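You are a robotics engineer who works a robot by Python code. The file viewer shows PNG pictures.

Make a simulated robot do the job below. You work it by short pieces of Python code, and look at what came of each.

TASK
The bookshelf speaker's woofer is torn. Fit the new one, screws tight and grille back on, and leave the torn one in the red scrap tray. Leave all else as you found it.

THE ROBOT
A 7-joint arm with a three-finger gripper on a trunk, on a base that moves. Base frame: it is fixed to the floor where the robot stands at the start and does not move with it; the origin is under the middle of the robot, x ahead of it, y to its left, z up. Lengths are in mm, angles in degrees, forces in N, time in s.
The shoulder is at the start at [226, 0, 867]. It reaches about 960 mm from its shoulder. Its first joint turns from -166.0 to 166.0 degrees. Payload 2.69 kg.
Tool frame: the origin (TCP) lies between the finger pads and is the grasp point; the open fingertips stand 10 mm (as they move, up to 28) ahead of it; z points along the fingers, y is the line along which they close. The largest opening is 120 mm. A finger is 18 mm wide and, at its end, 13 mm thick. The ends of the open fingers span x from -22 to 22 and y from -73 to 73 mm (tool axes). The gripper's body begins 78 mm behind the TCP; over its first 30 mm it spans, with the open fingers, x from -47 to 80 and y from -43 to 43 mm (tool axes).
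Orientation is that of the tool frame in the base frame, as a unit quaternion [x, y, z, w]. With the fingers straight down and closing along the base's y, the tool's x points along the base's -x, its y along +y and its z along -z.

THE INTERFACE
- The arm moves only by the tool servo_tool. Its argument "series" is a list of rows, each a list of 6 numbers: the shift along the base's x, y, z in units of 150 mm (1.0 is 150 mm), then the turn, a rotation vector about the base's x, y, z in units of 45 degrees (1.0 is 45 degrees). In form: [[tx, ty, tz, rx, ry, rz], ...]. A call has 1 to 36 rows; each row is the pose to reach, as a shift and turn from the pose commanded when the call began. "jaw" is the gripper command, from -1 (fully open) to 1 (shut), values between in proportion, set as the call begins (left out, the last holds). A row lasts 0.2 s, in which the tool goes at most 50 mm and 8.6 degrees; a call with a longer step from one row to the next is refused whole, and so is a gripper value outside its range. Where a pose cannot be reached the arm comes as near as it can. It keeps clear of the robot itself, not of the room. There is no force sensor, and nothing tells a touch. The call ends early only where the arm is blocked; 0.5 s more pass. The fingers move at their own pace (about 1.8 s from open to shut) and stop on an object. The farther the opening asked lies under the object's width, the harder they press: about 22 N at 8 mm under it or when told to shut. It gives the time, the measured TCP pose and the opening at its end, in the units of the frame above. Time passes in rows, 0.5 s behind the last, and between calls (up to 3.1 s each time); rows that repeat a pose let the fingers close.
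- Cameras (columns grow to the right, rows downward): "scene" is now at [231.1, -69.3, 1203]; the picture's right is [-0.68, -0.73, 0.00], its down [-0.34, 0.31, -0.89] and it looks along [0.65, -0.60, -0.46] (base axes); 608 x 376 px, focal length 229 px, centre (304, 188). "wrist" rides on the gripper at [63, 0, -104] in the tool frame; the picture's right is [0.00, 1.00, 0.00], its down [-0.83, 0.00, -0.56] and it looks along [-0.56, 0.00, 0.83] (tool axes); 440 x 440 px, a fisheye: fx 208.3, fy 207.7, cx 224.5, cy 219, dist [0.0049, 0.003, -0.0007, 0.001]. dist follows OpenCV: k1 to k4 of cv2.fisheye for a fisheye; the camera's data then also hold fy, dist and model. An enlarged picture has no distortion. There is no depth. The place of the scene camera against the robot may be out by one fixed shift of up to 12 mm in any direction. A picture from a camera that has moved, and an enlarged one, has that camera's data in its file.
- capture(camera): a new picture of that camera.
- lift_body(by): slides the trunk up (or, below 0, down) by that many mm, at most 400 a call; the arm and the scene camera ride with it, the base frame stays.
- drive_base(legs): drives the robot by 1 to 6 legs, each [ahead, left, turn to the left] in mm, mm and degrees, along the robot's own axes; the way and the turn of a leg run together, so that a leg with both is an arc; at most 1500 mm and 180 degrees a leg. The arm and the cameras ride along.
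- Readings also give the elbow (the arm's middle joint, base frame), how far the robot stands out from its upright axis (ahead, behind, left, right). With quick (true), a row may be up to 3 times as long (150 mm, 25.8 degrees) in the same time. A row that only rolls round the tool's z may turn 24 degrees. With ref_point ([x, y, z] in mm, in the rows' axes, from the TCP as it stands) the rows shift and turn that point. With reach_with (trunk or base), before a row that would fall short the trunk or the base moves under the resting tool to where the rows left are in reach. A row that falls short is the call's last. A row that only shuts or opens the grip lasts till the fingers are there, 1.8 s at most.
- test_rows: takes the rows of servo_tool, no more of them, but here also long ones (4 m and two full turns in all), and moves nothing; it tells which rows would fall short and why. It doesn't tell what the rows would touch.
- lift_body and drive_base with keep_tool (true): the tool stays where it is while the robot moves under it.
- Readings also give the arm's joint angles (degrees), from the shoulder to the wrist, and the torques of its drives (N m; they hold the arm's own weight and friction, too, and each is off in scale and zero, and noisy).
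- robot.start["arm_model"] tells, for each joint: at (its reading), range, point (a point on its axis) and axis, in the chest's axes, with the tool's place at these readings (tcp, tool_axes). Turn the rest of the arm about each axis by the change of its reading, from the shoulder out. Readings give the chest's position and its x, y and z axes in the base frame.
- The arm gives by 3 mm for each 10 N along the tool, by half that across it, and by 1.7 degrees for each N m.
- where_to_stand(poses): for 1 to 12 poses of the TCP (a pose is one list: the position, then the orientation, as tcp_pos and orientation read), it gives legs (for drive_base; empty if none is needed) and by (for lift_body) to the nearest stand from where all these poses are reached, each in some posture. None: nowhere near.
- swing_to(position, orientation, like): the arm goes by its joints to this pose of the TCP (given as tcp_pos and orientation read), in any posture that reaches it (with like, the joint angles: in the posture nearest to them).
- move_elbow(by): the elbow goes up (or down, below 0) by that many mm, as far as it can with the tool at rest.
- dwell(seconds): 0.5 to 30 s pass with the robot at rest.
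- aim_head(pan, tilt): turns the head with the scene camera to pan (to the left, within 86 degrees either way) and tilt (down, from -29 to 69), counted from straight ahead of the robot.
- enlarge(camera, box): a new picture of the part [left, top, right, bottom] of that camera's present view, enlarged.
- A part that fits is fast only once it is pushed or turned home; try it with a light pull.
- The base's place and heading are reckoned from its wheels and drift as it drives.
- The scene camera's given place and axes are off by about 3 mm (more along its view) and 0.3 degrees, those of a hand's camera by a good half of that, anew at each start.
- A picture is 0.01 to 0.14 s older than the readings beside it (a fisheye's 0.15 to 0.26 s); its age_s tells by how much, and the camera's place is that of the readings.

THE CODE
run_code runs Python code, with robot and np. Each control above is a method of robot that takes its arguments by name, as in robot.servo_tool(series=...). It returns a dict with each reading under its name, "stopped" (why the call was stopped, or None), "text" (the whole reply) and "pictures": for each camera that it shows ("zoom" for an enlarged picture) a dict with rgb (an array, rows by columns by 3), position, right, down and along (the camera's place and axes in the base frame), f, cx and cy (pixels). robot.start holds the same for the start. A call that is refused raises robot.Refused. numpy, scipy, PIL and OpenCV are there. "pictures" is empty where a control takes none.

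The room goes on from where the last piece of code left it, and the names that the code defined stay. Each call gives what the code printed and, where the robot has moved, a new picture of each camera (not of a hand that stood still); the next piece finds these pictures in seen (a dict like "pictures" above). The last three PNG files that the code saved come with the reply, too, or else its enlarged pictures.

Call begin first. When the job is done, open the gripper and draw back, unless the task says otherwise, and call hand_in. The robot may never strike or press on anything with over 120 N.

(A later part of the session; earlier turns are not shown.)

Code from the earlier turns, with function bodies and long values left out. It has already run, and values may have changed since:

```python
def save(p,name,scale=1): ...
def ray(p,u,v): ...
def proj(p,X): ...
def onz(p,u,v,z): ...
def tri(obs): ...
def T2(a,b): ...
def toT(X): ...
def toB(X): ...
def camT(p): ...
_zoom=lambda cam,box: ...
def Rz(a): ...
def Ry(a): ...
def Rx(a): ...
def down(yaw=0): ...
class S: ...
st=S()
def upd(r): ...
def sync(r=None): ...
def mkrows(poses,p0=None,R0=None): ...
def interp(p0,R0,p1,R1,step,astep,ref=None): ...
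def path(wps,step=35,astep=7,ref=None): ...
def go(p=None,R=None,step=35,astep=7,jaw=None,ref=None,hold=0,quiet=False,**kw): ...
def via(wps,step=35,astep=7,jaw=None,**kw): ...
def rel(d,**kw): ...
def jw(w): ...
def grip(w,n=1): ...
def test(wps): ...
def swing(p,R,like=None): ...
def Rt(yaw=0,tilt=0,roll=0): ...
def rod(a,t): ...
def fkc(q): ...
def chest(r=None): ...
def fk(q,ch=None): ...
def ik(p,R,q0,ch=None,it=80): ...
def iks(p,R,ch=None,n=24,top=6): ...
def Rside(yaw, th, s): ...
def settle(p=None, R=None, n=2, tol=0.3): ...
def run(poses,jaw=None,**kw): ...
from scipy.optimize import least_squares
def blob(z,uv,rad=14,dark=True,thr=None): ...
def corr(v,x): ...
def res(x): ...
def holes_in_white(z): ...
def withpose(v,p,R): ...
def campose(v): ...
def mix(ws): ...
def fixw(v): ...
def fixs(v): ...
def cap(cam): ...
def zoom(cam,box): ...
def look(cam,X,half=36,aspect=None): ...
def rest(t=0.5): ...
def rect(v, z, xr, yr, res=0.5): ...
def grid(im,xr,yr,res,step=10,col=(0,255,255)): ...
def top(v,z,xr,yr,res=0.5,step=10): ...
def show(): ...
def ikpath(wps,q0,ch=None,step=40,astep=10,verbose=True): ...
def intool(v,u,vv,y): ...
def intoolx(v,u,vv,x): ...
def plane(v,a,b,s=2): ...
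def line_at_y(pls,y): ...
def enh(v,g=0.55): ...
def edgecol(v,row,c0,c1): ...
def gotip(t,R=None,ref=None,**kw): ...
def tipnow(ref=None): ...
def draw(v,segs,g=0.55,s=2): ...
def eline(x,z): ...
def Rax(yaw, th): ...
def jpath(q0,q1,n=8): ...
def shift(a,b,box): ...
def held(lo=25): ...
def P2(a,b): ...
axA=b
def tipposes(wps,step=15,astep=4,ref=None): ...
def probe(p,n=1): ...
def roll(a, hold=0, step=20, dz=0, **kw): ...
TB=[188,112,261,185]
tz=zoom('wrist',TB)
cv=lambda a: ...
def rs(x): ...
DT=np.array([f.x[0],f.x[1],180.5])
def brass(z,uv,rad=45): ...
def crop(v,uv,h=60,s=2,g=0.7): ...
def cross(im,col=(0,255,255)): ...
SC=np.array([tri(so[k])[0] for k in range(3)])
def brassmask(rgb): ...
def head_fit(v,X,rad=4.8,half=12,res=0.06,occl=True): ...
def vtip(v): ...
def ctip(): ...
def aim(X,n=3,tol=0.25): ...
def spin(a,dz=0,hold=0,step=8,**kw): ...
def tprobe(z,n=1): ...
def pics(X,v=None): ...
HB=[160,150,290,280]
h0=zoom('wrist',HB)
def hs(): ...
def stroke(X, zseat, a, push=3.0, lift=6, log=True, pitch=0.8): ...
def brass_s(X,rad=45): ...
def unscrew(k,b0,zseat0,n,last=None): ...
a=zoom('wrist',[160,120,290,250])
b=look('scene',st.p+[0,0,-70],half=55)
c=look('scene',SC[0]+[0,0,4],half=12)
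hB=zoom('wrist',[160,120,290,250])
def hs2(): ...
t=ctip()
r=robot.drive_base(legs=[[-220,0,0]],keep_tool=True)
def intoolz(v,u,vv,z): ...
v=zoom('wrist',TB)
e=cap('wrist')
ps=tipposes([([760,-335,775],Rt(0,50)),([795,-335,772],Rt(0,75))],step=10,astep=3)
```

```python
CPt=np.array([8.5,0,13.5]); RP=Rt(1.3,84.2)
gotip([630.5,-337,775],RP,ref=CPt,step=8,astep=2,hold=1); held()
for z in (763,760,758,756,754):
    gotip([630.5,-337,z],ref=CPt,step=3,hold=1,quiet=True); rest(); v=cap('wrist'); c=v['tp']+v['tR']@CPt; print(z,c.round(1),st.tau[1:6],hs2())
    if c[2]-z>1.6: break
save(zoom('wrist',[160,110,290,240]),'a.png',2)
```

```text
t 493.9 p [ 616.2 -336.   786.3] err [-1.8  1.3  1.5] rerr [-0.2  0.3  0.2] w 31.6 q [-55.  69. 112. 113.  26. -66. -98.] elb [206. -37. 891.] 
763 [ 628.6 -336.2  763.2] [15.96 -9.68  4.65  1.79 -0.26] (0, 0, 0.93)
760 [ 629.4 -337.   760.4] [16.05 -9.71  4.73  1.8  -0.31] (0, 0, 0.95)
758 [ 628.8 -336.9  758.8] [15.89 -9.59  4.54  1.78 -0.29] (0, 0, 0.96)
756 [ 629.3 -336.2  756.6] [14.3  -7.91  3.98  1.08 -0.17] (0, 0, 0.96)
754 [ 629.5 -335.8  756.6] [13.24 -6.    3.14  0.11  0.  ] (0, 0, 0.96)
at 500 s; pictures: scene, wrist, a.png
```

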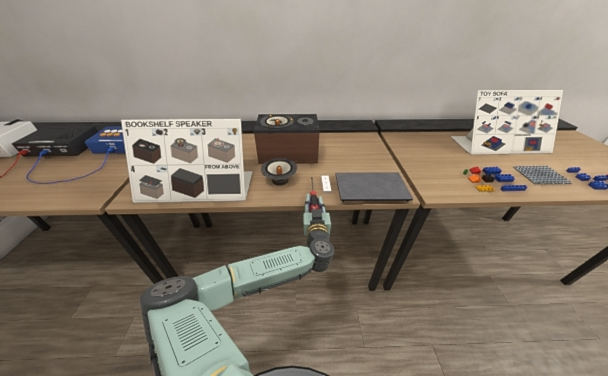

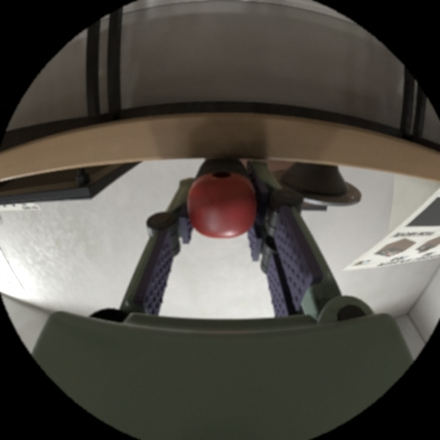

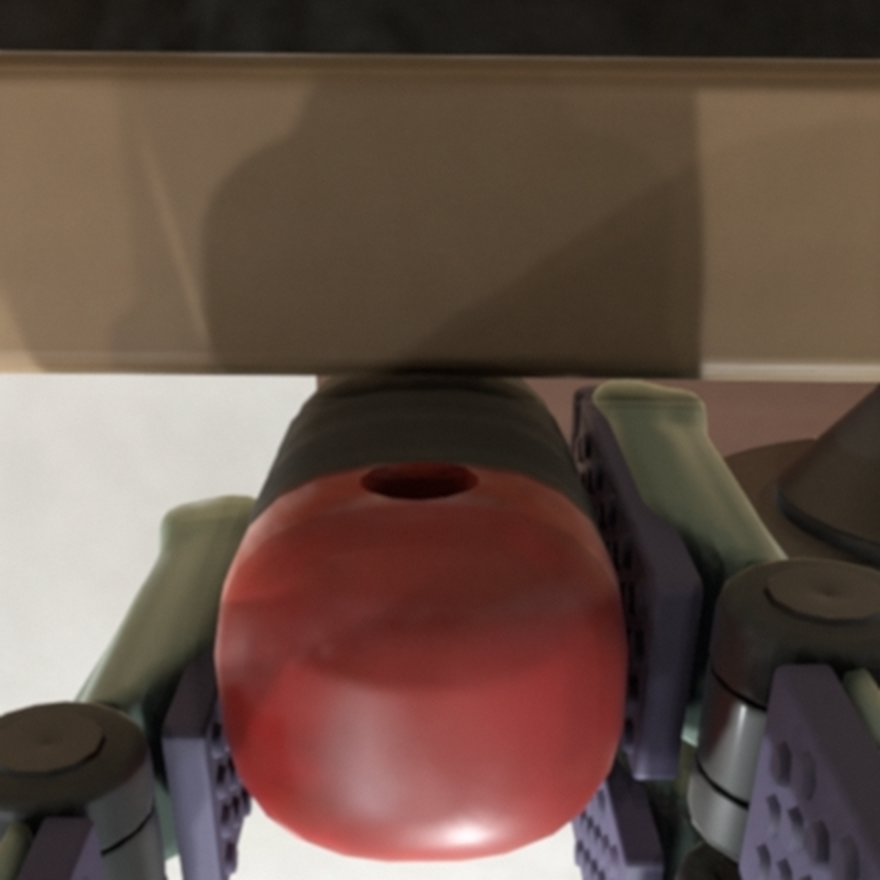

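```python
gotip([630.5,-337,756.5],ref=CPt,step=2,hold=1,quiet=True)
grip(37,3); rest(1); print(hs2()); a=zoom('wrist',[160,110,290,240])
save(a,'a.png',2); save(look('scene',[680,-337,755],half=30),'b.png',2)
```

```text
t 501.6 p [ 615.6 -336.9  765.7] err [-2.3  0.4 -0.6] rerr [-0.1  0.3  0.1] w 36.7 q [ -55.   66.  113.  111.   29.  -65. -100.] elb [202. -41. 875.] 
(-13, 14, 0.79)
at 503 s; pictures: scene, wrist, a.png, b.png
```

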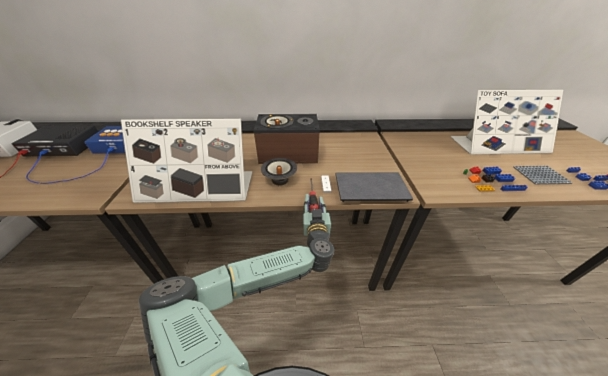

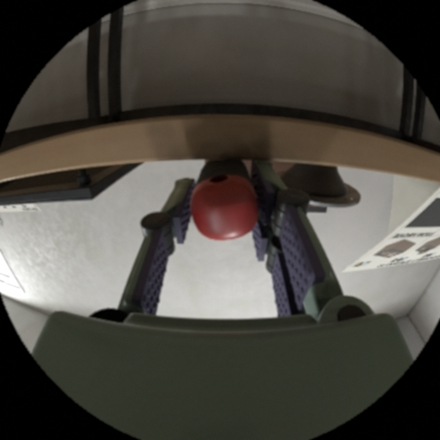

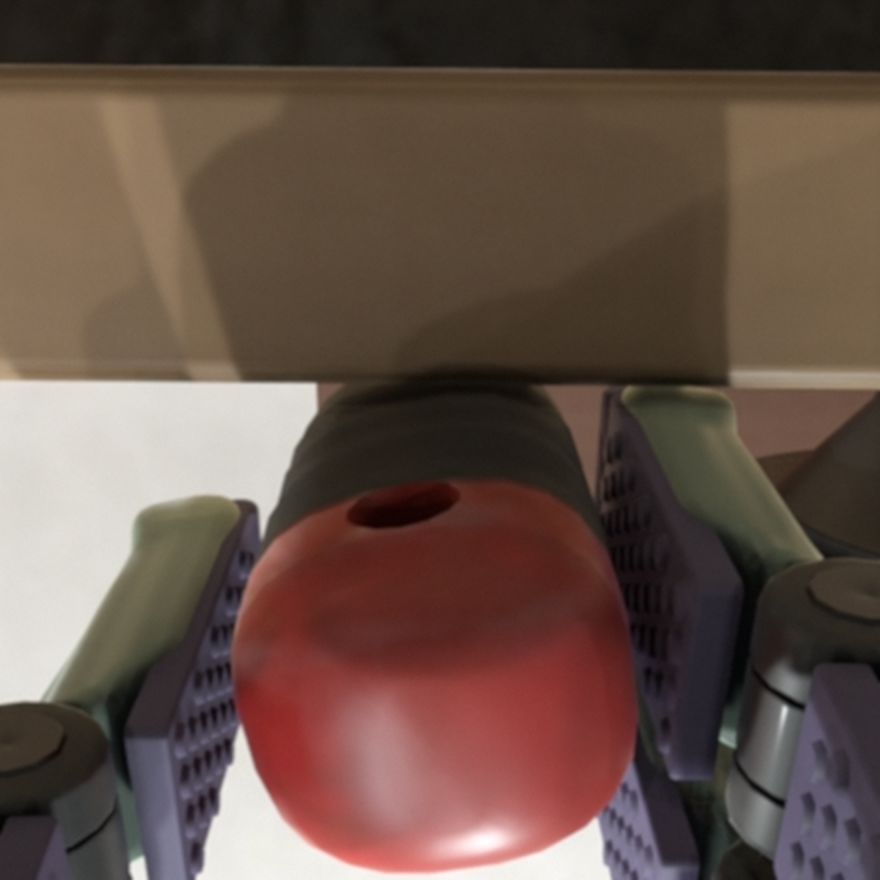

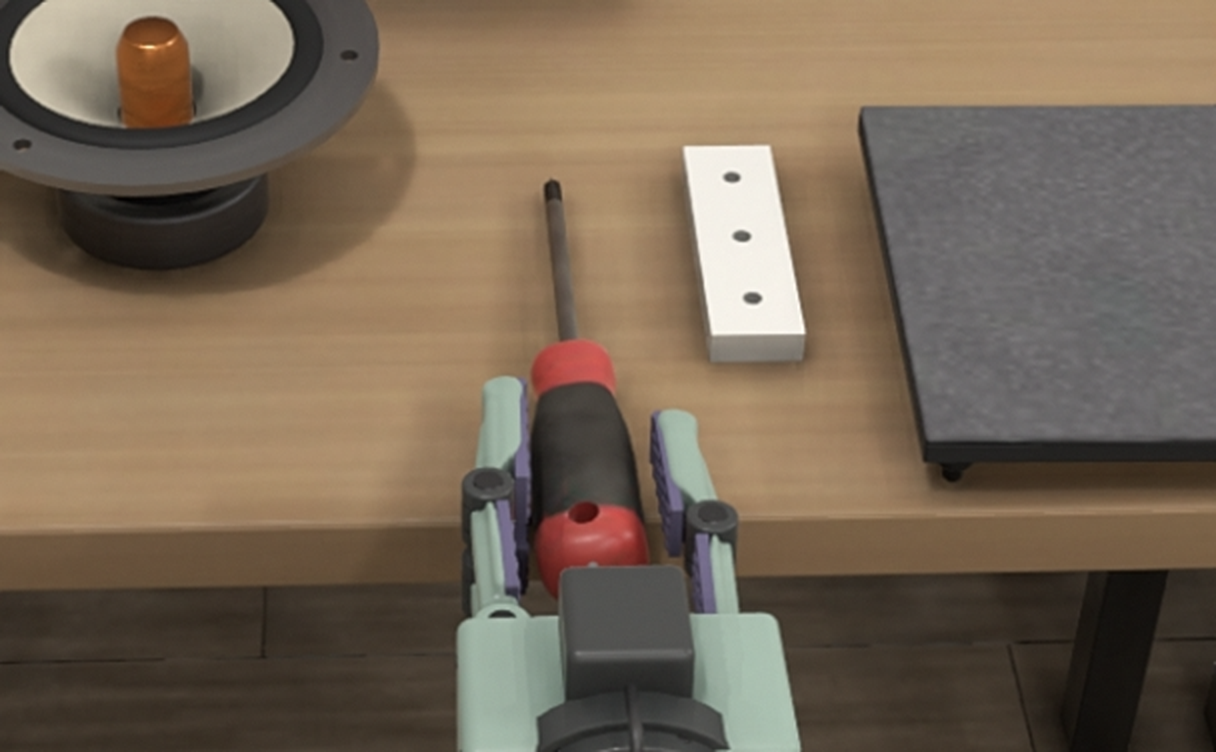

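```python
rel([0,0,1.5],step=2,quiet=True); grip(44,3); rest(1); hC=zoom('wrist',[160,120,290,250]); grip(54,3); rest(1); print(shift(hC,zoom('wrist',[160,120,290,250]),(170,185,250,225)))
rel([-70,0,6],step=10); go([520,-338,830],step=15)
roll(90); roll(90); go([510,-338,830],Rax(1.3,3.0),hold=2); rest(); rest()
p3=look('wrist',[650,-338,755],half=70)
go([545,-338,760],step=12,hold=2); rest(); rest(); p4=look('wrist',[650,-338,755],half=70)
save(np.hstack([enh(p3,.8),enh(p4,.8)]),'a.png',2)
```

```text
t 504.1 p [ 615.4 -335.7  767.8] err [-2.5  1.5 -0. ] rerr [-0.2  0.3  0.2] w 44.0 q [-55.  67. 113. 111.  29. -65. -99.] elb [200. -42. 875.] 
t 506.1 p [ 615.4 -335.7  767.8] err [-2.5  1.5 -0. ] rerr [-0.2  0.3  0.2] w 53.9 q [-55.  67. 113. 111.  29. -65. -99.] elb [200. -42. 875.] 
(0, 0, 1.0)
t 509.2 p [ 545.9 -336.4  775.6] err [-2.   0.9  1.8] rerr [-0.2  0.2  0.2] w 53.9 q [-61.  67. 119. 124.  32. -72. -98.] elb [175. -19. 877.] 
t 510.6 p [ 519.4 -338.7  831.5] err [-0.6 -0.7  1.5] rerr [-0.2  0.3  0.2] w 53.9 q [-63.  70. 116. 133.  26. -77. -92.] elb [167.  -6. 896.] 
t 514.2 p [ 509.1 -335.4  831.6] err [-0.9  2.6  1.6] rerr [-0.   0.1 -0.1] w 53.9 q [-43. 100. 133. 134.  18. -94.  52.] elb [ 270.  -63. 1075.] 
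t 517.2 p [ 543.  -338.7  759.9] err [-2.  -0.7 -0.1] rerr [-0.   0.1 -0.1] w 53.9 q [-43.  89. 134. 122.  26. -88.  55.] elb [269. -60. 995.]
at 518 s; pictures: scene, wrist, a.png
```

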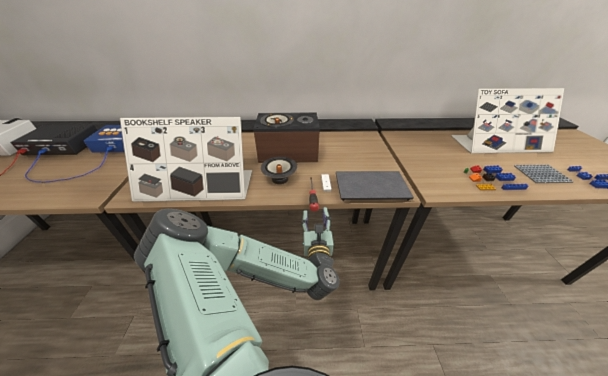

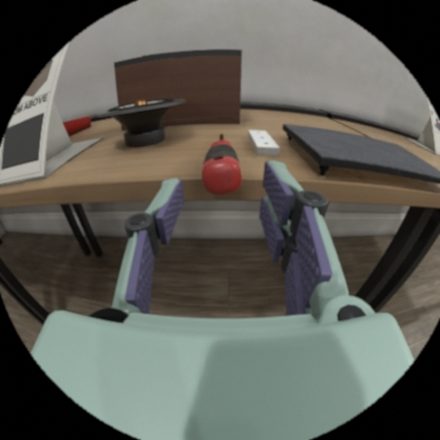

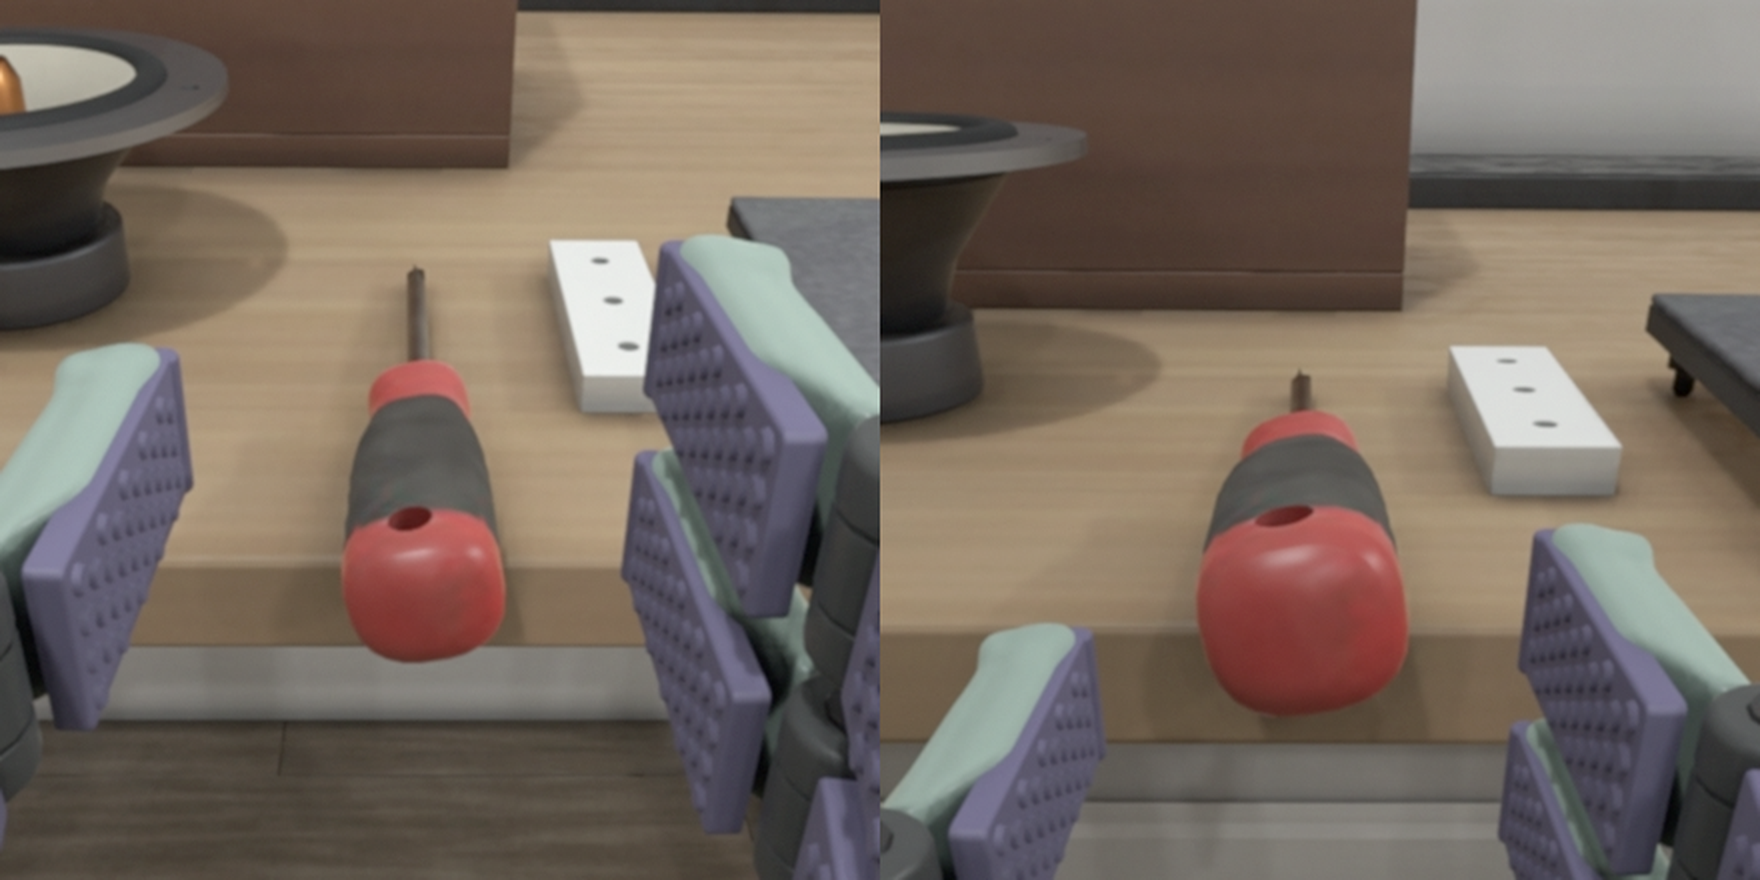

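```python
def P2(a,b): return tri([(p3,a[0]/2,a[1]/2),(p4,b[0]/2,b[1]/2)])
hole=P2((409,518),(404,516)); tp_=P2((415,265),(420,370)); print(hole,tp_)
print('edge top',line_at_y([plane(p3,(200,566),(600,568)),plane(p4,(230,631),(630,633))],-340))
print('edge bot',line_at_y([plane(p3,(200,645),(600,645)),plane(p4,(230,742),(630,741))],-340))
print('cap centre y',onz(p4,422/2,600/2,760),onz(p3,423/2,580/2,760))
```

```text
(array([ 603.86, -333.21,  769.35]), array([0.58, 0.58])) (array([ 795.07, -329.43,  745.93]), array([0.52, 0.52]))
edge top [ 632.68 -340.    736.43]
edge bot [ 635.71 -340.    710.15]
cap centre y [ 594.47 -336.8   760.  ] [ 595.76 -335.65  760.  ]
at 518 s; pictures: none, as the robot has not moved
```

```python
RA=Rax(2.1,2.7)@Rz(-13)
go([575,-337.6,756.5],RA,step=8,jaw=jw(46),hold=1)
go([602,-336.6,755.3],step=4,hold=2); rest(); show(); print(st.tau); a=zoom('wrist',[160,110,290,240]); print(a['tp'])
print('axis in tool',a['tR'].T@(np.array([604,-336.6,755])-a['tp']),a['tR'].T@(tp_[0]-a['tp']))
save(np.hstack([enh(axA,.8),enh(a,.8)]),'a.png',2)
```

```text
t 519.3 p [ 573.6 -339.2  756.7] err [-1.4 -1.6  0.2] rerr [ 0.1  0.1 -0.1] w 45.9 q [-45.  85. 130. 116.  27. -83.  46.] elb [262. -53. 971.] 
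t 521.2 p [ 601.7 -335.   756.2] err [-0.3  1.6  0.9] rerr [ 0.2  0.1 -0.2] w 45.9 q [-44.  85. 128. 112.  26. -79.  45.] elb [269. -63. 971.] 
t 521.7 p [ 601.5 -334.9  756.2] err [-0.5  1.7  0.9] rerr [ 0.2  0.1 -0.3] w 45.9 q [-44.  85. 128. 112.  26. -79.  45.] elb [269. -63. 971.] 
[ 0.51 18.22 -8.34  1.74  1.41 -0.88 -0.03]
[ 600.61 -334.79  755.81]
axis in tool [-1.06  1.73  3.36] [ -0.65   0.94 194.78]
at 522 s; pictures: scene, wrist, a.png
```

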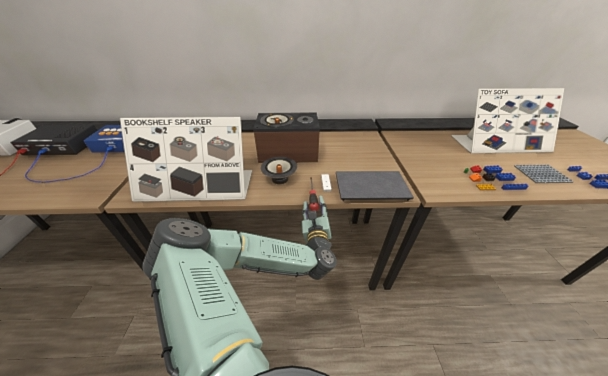

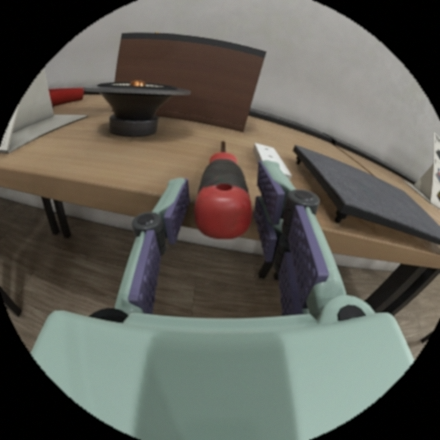

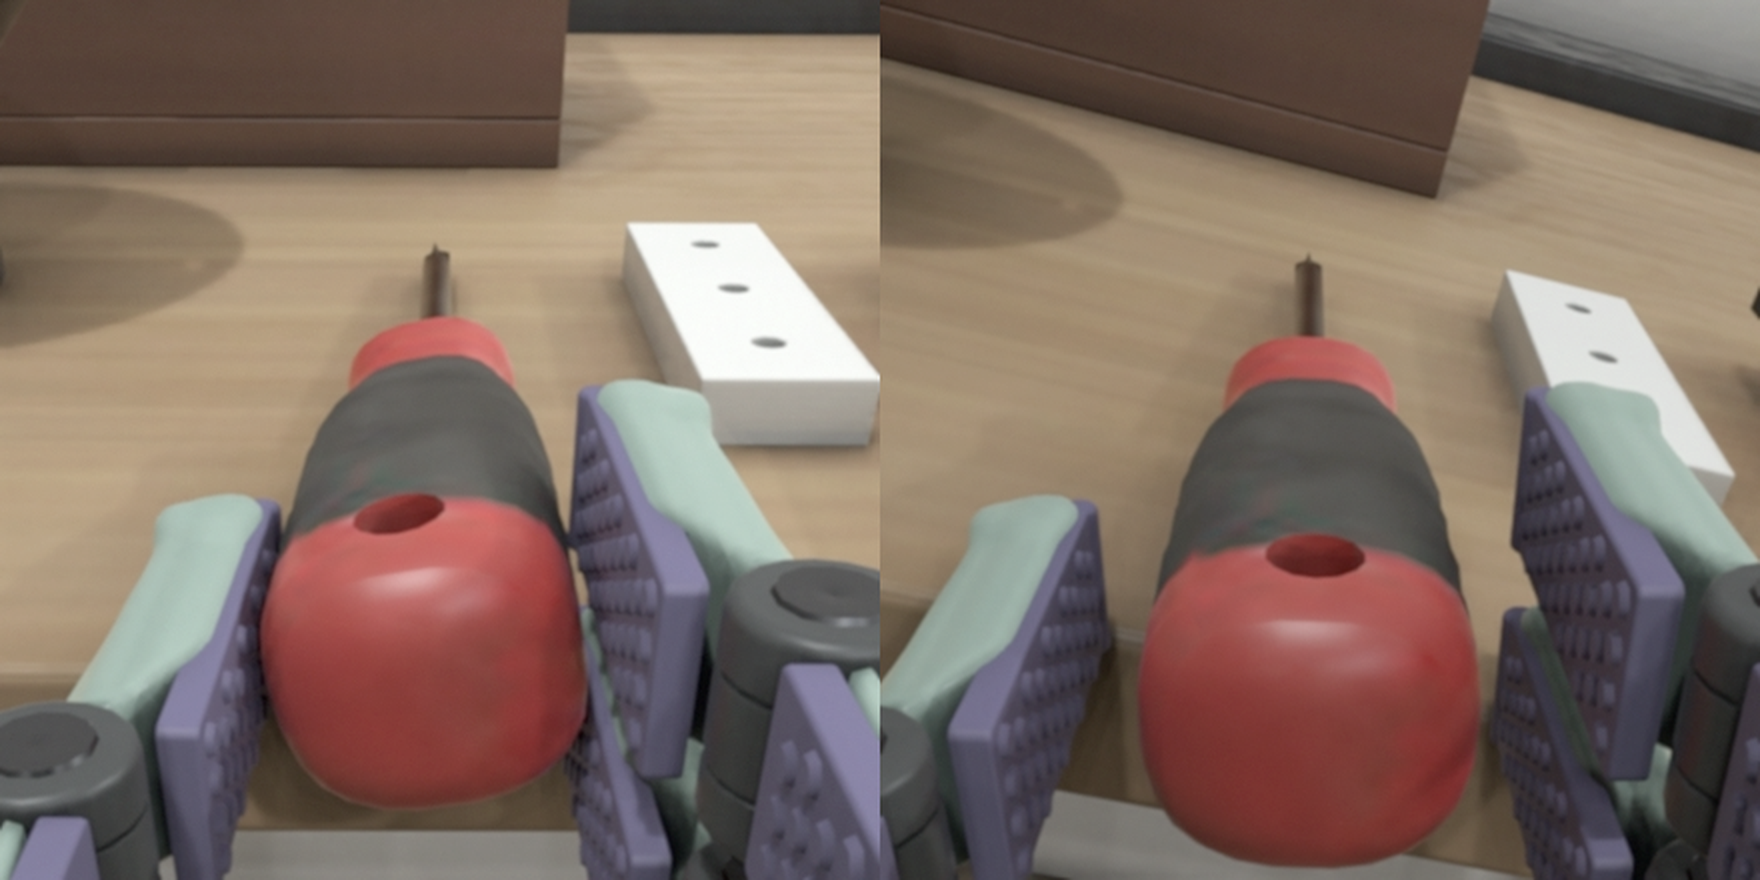

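```python
print(intoolz(a,435/2,555/2,3.3))
rel([0,-0.5,-1.2],step=2,hold=2); rest(); a=zoom('wrist',[160,110,290,240]); print(a['tp'],st.tau)
grip(0,1); rest(); b=zoom('wrist',[160,110,290,240]); axA=b
rel([0,0,12],step=2,hold=1); rest(1); c=zoom('wrist',[160,110,290,240]); held(); print(st.w,shift(axA,c,(160,255,270,300)))
save(np.hstack([enh(b,.8),enh(c,.8)]),'a.png',2)
```

```text
[12.1   1.21  3.3 ]
t 522.4 p [ 601.4 -335.6  754.5] err [-0.6  1.5  0.4] rerr [ 0.2  0.1 -0.2] w 45.9 q [-44.  84. 128. 112.  26. -79.  45.] elb [269. -64. 971.] 
[ 601.15 -335.34  755.01] [ 0.51 17.97 -8.32  1.63  1.42 -0.89 -0.04]
t 523.9 p [ 601.4 -335.6  754.5] err [-0.6  1.5  0.4] rerr [ 0.2  0.1 -0.2] w 32.3 q [-44.  84. 128. 112.  26. -79.  45.] elb [269. -64. 971.] 
t 525.9 p [ 601.1 -337.3  767.7] err [-0.9 -0.2  1.6] rerr [ 0.2  0.2 -0.3] w 32.3 q [-44.  86. 127. 113.  25. -79.  46.] elb [265. -61. 979.] 
32.3 (0, 0, 1.0)
at 527 s; pictures: scene, wrist, a.png
```

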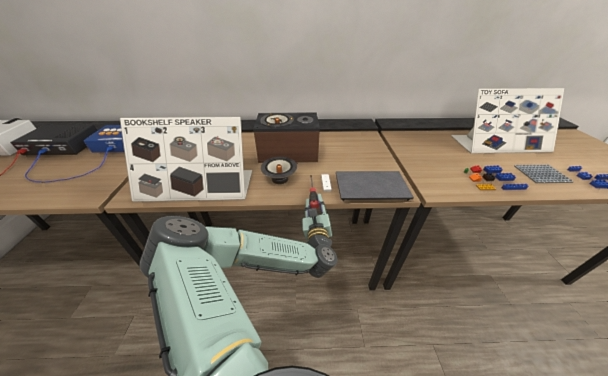

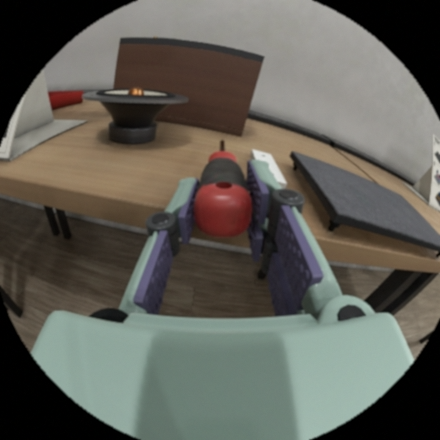

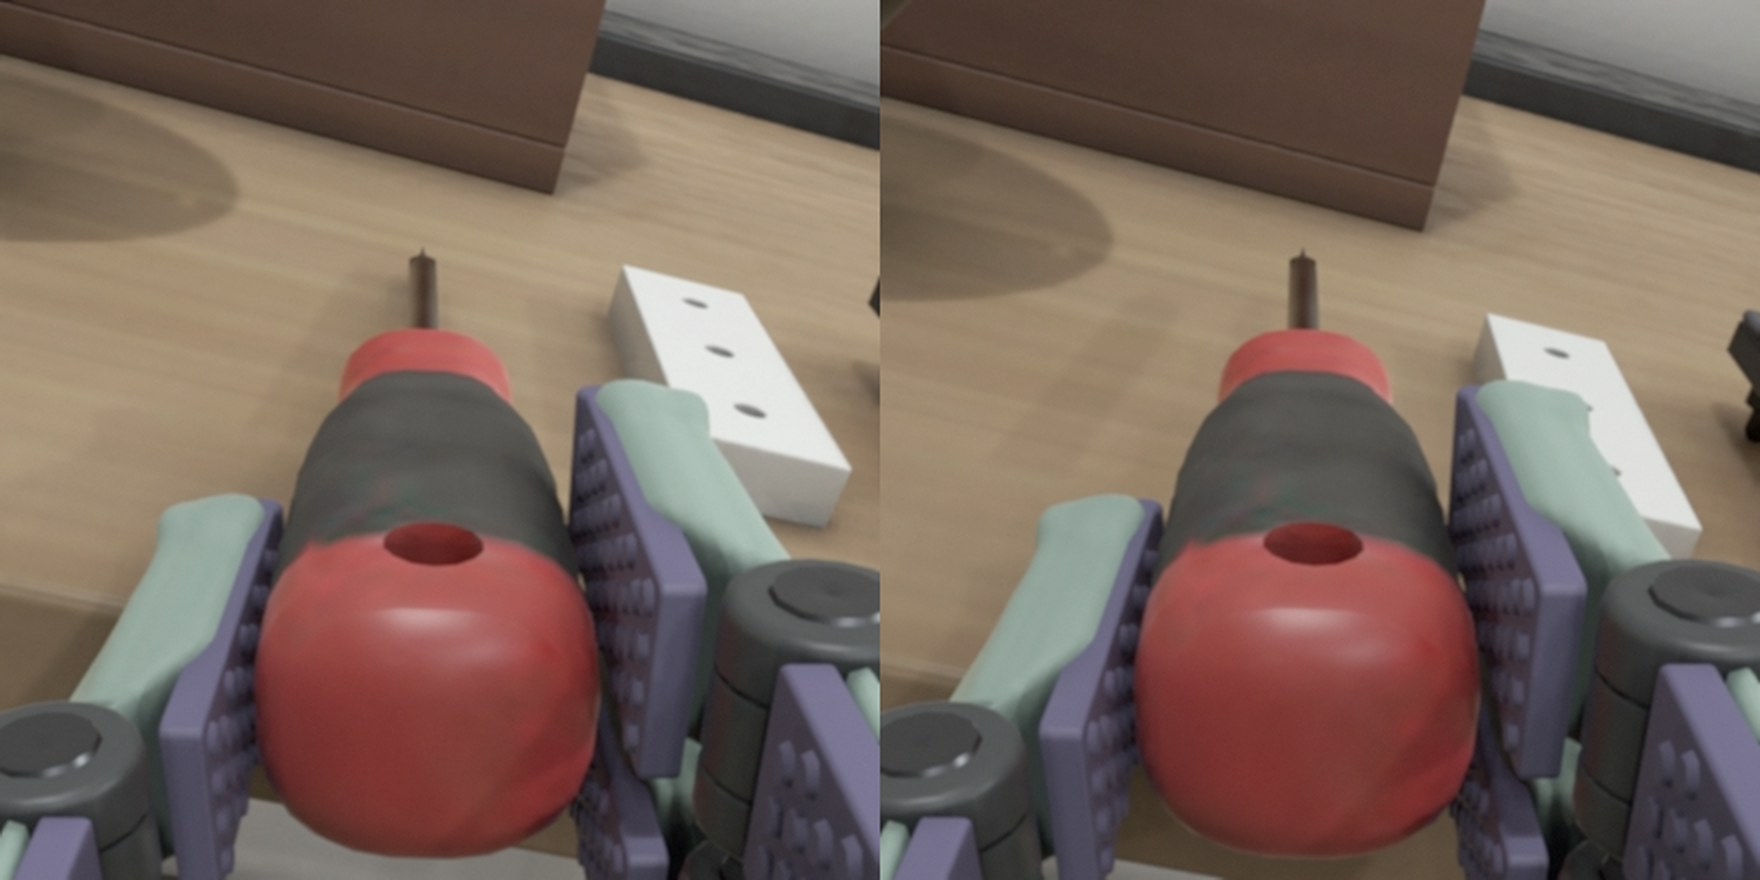

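```python
def upright():
    global DT
    rel([15,0,5],step=3,quiet=True); held()
    ps=tipposes([([790,-335,770],Rax(0,15)),([720,-335,770],Rax(0,50)),([700,-335,770],Rax(0,65))]); run(ps+[ps[-1]]); show(); held()
    r=robot.drive_base(legs=[[220,0,0]],keep_tool=True); sync(r); held()
    ps=tipposes([([820,-345,775],down(180))]); run(ps+[ps[-1]]); show(); held()
    r=robot.drive_base(legs=[[270,0,0]],keep_tool=True); sync(r); show(); held(); print(chest()[0])
DT=np.array([0,0,194.5]); upright()
rest(); c=zoom('wrist',[160,110,290,240]); print(st.w,shift(axA,c,(160,255,270,300)))
go([830,-345,950],down(180),step=6,hold=1); rest(); print(st.tau)
for z in (941,938,935,932,929):
    v=probe([830,-345,z])
    if v['tp'][2]-z>2.8: break
save(enh(c,.8),'a.png',2)
```

```text
t 532.7 p [ 617.5 -334.4  947.3] err [-0.3  0.6  1. ] rerr [ 0.1 -0.2  0.1] w 32.3 q [-44. 111.  90.  93. -91. -73. 127.] elb [ 258.  -85. 1156.] 
t 540.9 p [ 823.2 -346.3  969.3] err [ 3.2 -1.3 -0.2] rerr [-0.   0.   0.2] w 32.3 q [ -26.  106.   87.   62. -103. -100.  143.] elb [ 520. -162. 1132.] 
t 546.8 p [ 811.2 -343.5  968.3] err [0. 0. 0.] rerr [0. 0. 0.] w 32.3 q [ -57.  109.   70.  123. -117.  -96.  109.] elb [ 663.  -17. 1155.] 
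[ 353.24 -285.75 1026.9 ]
32.3 (-1, -1, 0.98)
t 548.7 p [ 831.4 -345.7  950.4] err [ 1.4 -0.7  0.4] rerr [ 0.2 -0.3  0.2] w 32.3 q [ -55.  107.   73.  122. -113.  -94.  110.] elb [ 673.  -25. 1144.] 
[ 0.52 14.84 -8.43 -3.49 -0.02  0.03  0.  ]
[ 830 -345  941] [ 2.1 -0.1 -0.2] [14.48 -8.52 -3.16  0.    0.04] 32.3
[ 830 -345  938] [ 1.7 -0.6  1.8] [14.29 -8.35 -3.11 -0.02  0.04] 32.3
[ 830 -345  935] [-0.8 -1.3  0.5] [14.31 -8.45 -3.25  0.02  0.05] 32.3
[ 830 -345  932] [ 1.5 -0.7  0.5] [14.51 -8.29 -3.23 -0.02  0.03] 32.3
[ 830 -345  929] [0.4 0.2 1.5] [13.8  -7.52 -2.68 -0.07  0.08] 32.3
at 555 s; pictures: scene, wrist, a.png
```

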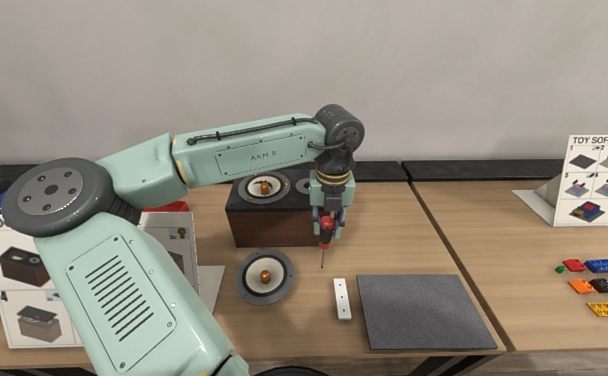

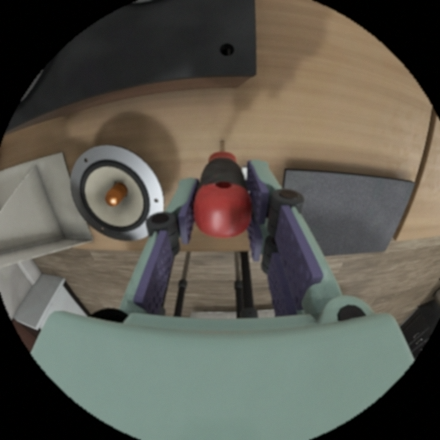

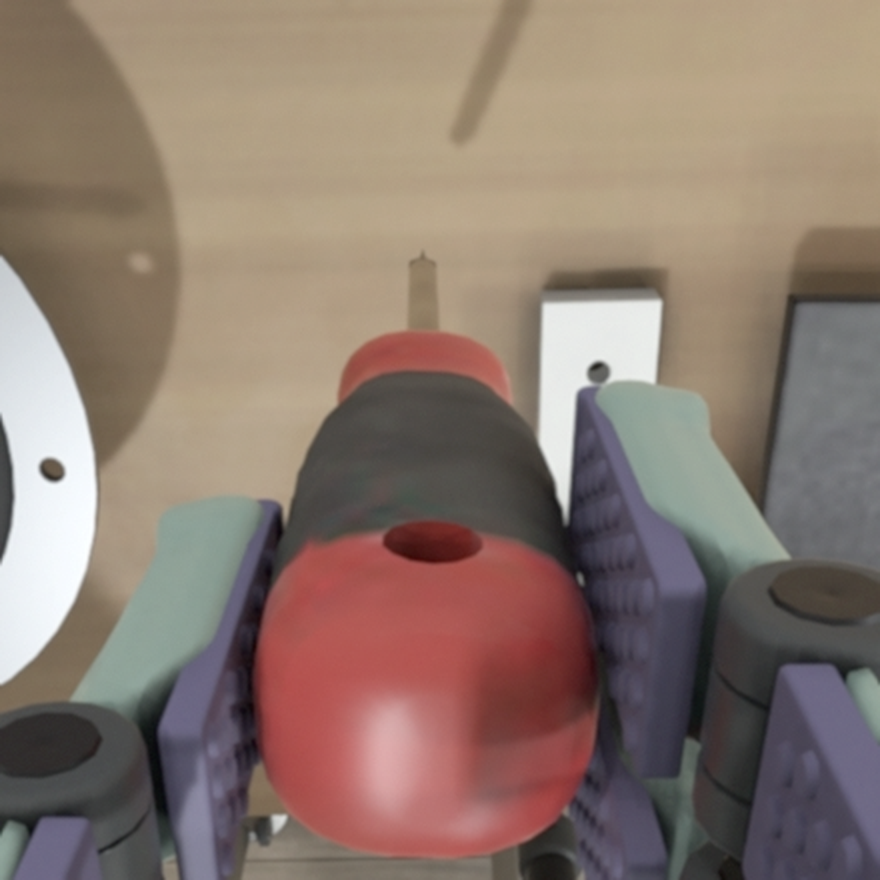

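```python
go([830,-345,927],step=2,quiet=True); grip(29,3)
for z in (924,921,919):
    v=probe([830,-345,z])
zr=v['tp'][2]; print(zr)
go([830,-345,zr-2],step=2,quiet=True); grip(0,1); go([830,-345,945],step=6,hold=1); held()
DT=np.array([0,0,zr-741])
def calib_tip():
    global DT
    rv=[]; roll(135-st.q[6])
    for a in (0,-90,-90,-90):
        if a: roll(a,hold=1)
        rest(); rest(); v=look('scene',st.p+st.R@DT+[0,0,20],half=32,aspect=1.0); v['tp']=st.p.copy(); v['tR']=st.R.copy(); v['cp']=st.cp.copy(); v['cR']=st.cR.copy(); rv.append(v)
    return rv
rv=calib_tip()
save(np.vstack([np.hstack([v['rgb'][:,150:460] for v in rv[:2]]),np.hstack([v['rgb'][:,150:460] for v in rv[2:]])]),'a.png',2)
tz2=zoom('wrist',TB); save(np.hstack([enh(tz,.8),enh(tz2,.8)]),'b.png',2); h0=zoom('wrist',HB)
```

```text
t 556.2 p [ 829.2 -346.9  930.7] err [-0.8 -1.9  3.7] rerr [-0.1 -0.1  0.3] w 32.3 q [ -56.  106.   76.  123. -111.  -93.  110.] elb [ 676.  -19. 1134.] 
[ 830 -345  924] [0.7 0.1 4.8] [12.89 -5.11 -1.65 -0.02  0.  ] 32.1
[ 830 -345  921] [-0.  -0.9  4.5] [12.47 -4.89 -1.75 -0.04  0.03] 32.1
[ 830 -345  919] [ 0.6 -1.   4.3] [12.6  -5.15 -1.55 -0.08  0.09] 32.1
923.3083361974943
t 560.7 p [ 831.2 -346.   923.4] err [ 1.2 -1.   2.1] rerr [-0.3 -0.4  0.2] w 32.1 q [ -55.  105.   76.  124. -110.  -92.  110.] elb [ 676.  -18. 1128.] 
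t 561.9 p [ 829.3 -347.   944.7] err [-0.7 -2.  -0.3] rerr [-0.3 -0.3  0.2] w 32.1 q [ -56.  107.   74.  122. -112.  -94.  110.] elb [ 675.  -22. 1139.]
at 572 s; pictures: scene, wrist, a.png, b.png
```

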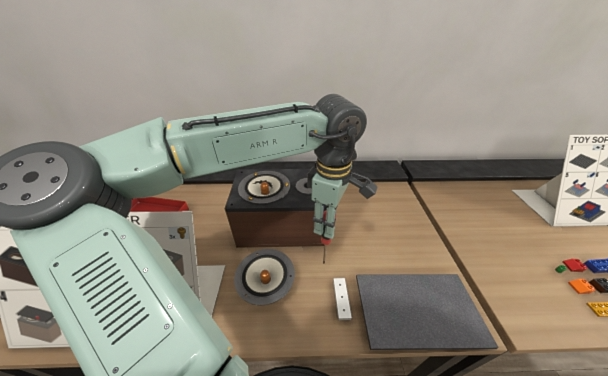

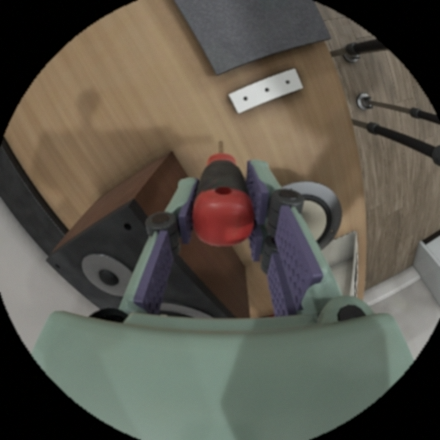

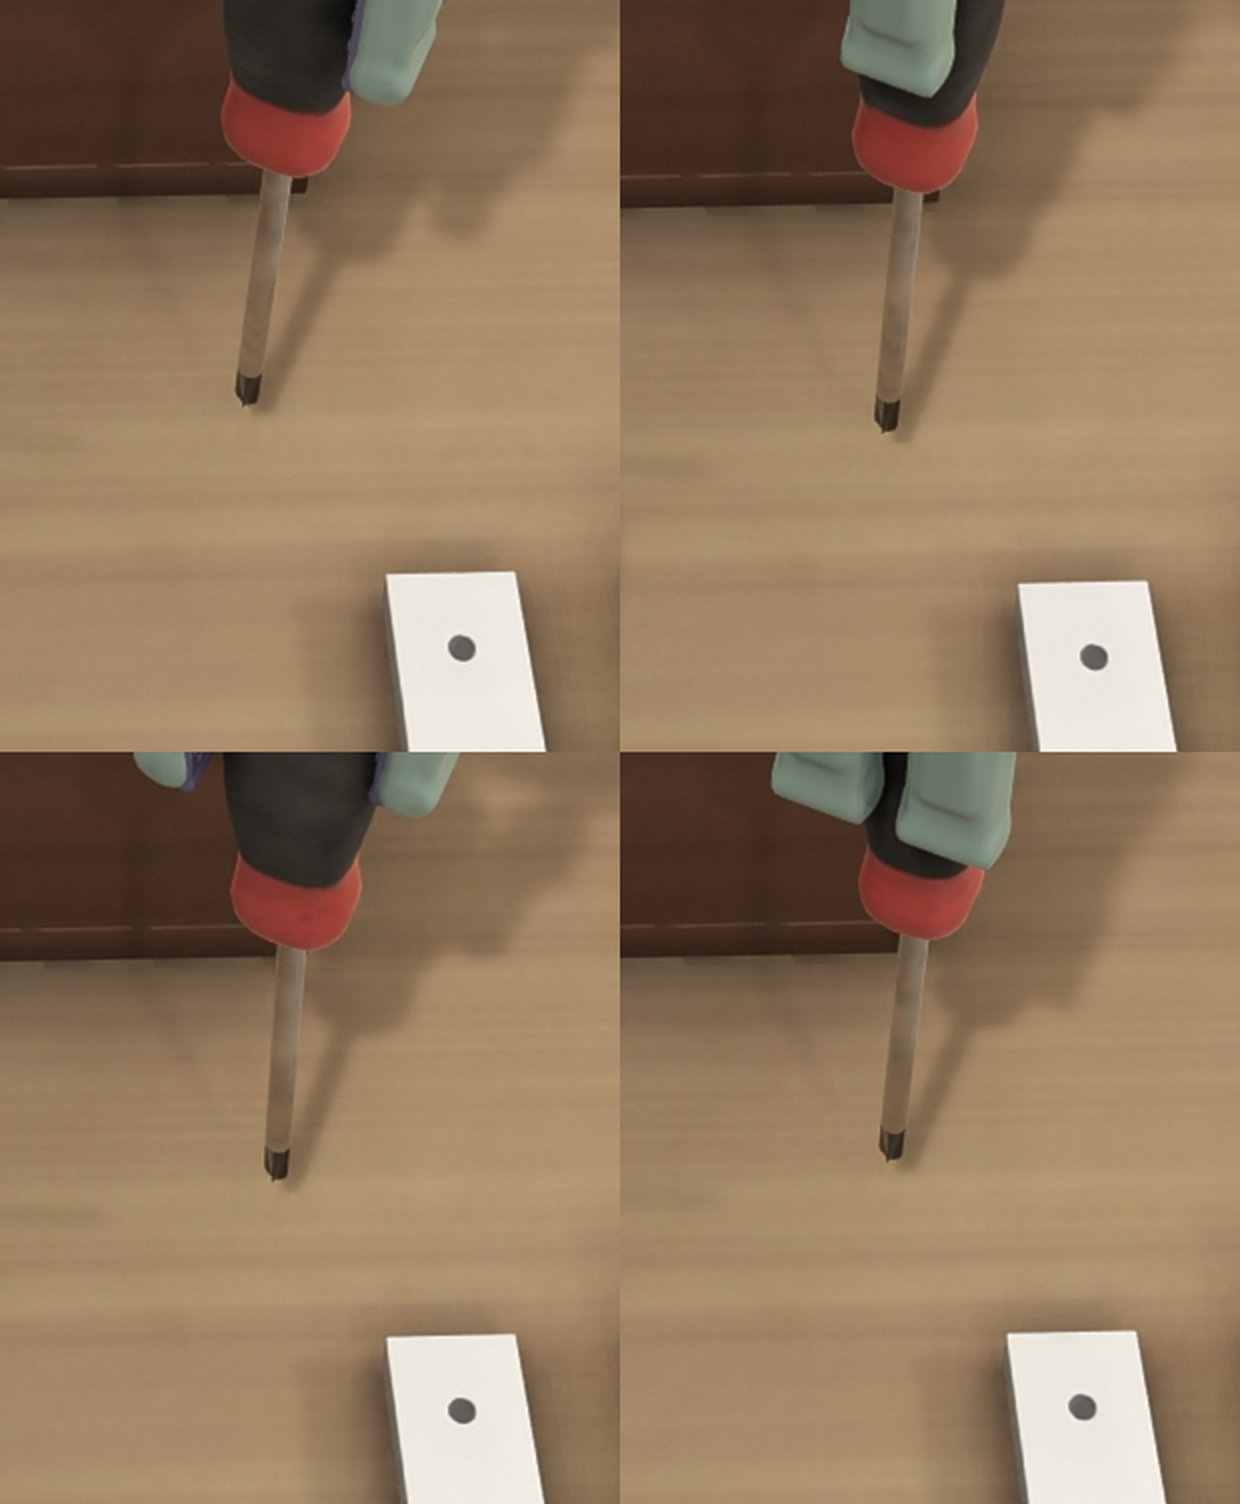

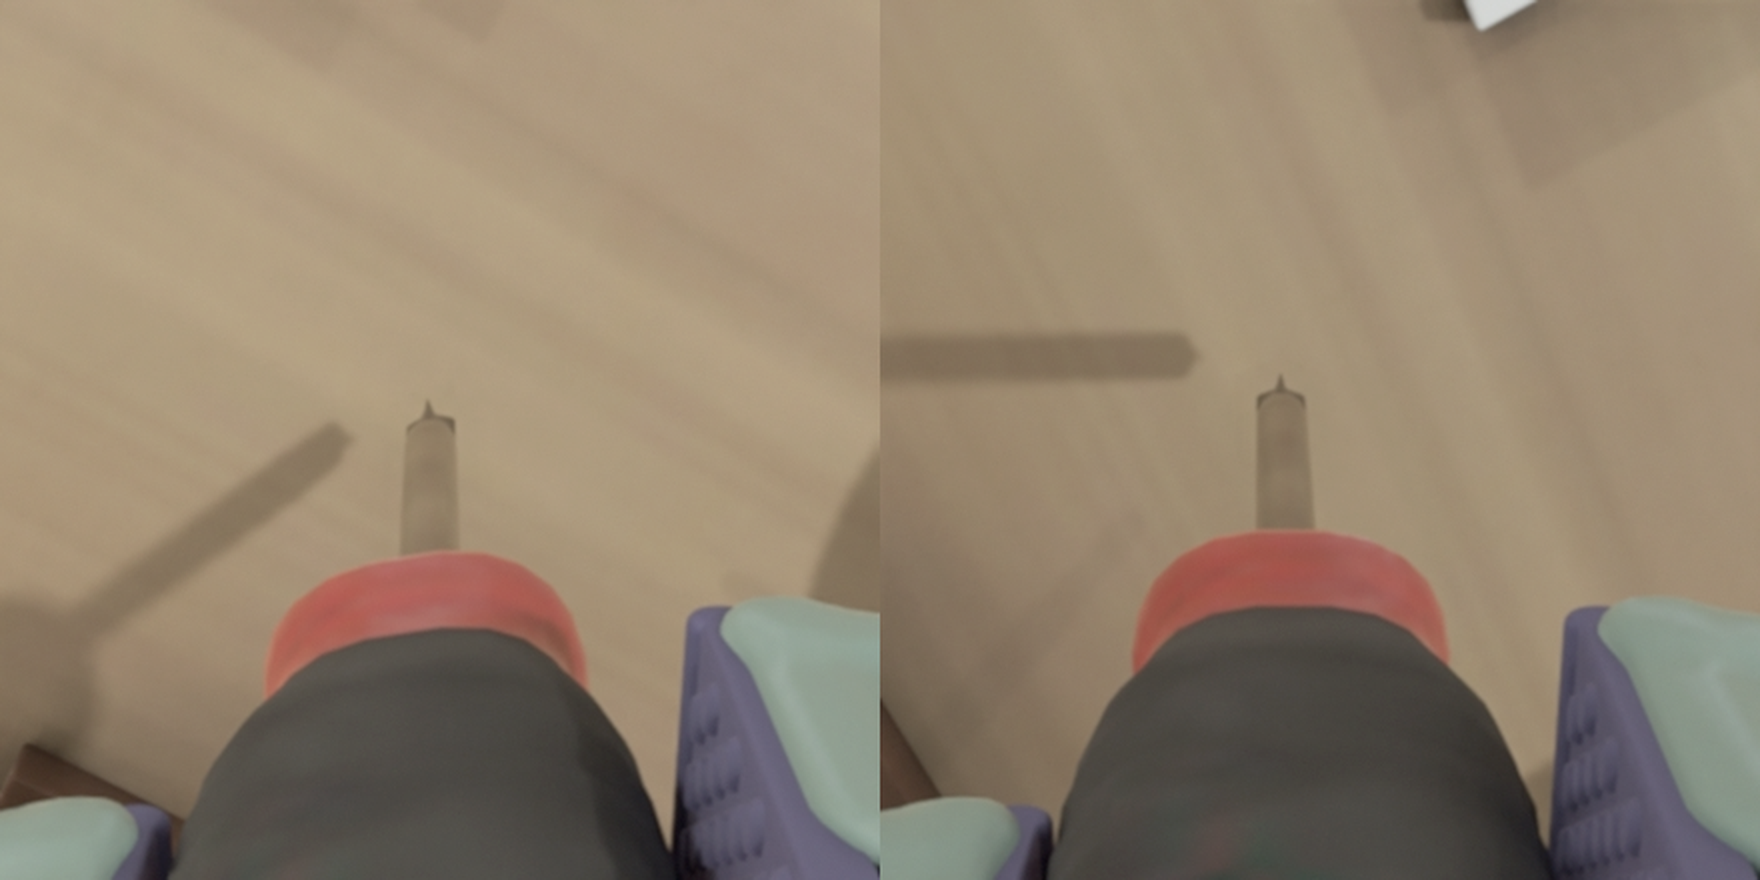

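```python
def fit_tip(rv,tips,hol):
    P=[onz(v,*cv(t),v['cp'][2]-DT[2])-onz(v,*cv(h),752.5) for v,t,h in zip(rv,tips,hol)]
    def rs(x): return np.concatenate([(v['cp']+v['cR']@np.array([x[0],x[1],DT[2]])-np.r_[x[2:4],752.5]-p)[:2] for v,p in zip(rv,P)])
    f=least_squares(rs,[0,0,780,-395]); print(f.x,f.fun); return f.x[:2]
xy=fit_tip(rv,[(247,403),(886-620,429),(276,1177-752),(890-620,1159-752)],[(461,647),(1093-620,657),(461,1410-752),(1082-620,1407-752)])
print(intoolz(tz,430/2,412/2,180.5),intoolz(tz2,401/2,386/2,DT[2]))
DT=intoolz(tz2,401/2,386/2,DT[2])
roll(100); go([830,-345,1130],step=20); held()
def survey(ks,poses,hz=None):
    so={k:[] for k in ks}
    for t,q7 in poses:
        roll(q7-st.q[6]); gotip(t,ref=DT,step=15,hold=1,quiet=True); rest()
        for k in ks:
            X=SC[k]+[0,0,0 if hz is None else hz[k]]; z=look('wrist',X); b=brass(z,proj(z,X),55)
            if b is not None and 150<b[0][1]<290: so[k].append((z,*b[0]))
    return {k:tri(so[k]) for k in ks}
res_=survey([0,1,2],[([985,-290,945],20),([990,-170,942],-120),([960,-300,942],-20),([950,-200,942],100)],hz=[3,0,0]); print(res_)
```

```text
[   0.3    -3.46  776.57 -387.35] [ 0.16 -0.41 -0.28 -0.22 -0.35  0.33  0.47  0.3 ]
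[ -2.41   0.49 180.5 ] [  0.29  -3.17 182.31]
t 575.6 p [ 830.3 -347.1 1131.1] err [ 0.3 -2.1  1.1] rerr [0.  0.1 0.1] w 32.1 q [ -50.  116.   56.  101. -126. -114.  -32.] elb [ 679.  -64. 1203.] 
{0: (array([ 991.64, -240.54,  919.67]), array([0.49, 1.04, 0.2 , 1.09])), 1: (array([ 932.33, -145.36,  916.74]), array([0.37, 0.66, 0.36, 0.77])), 2: (array([1043.94, -141.95,  916.65]), array([0.56, 0.94, 0.26, 0.86]))}
at 594 s; pictures: scene, wrist, 917_zoom.png, 919_zoom.png, 921_zoom.png
```

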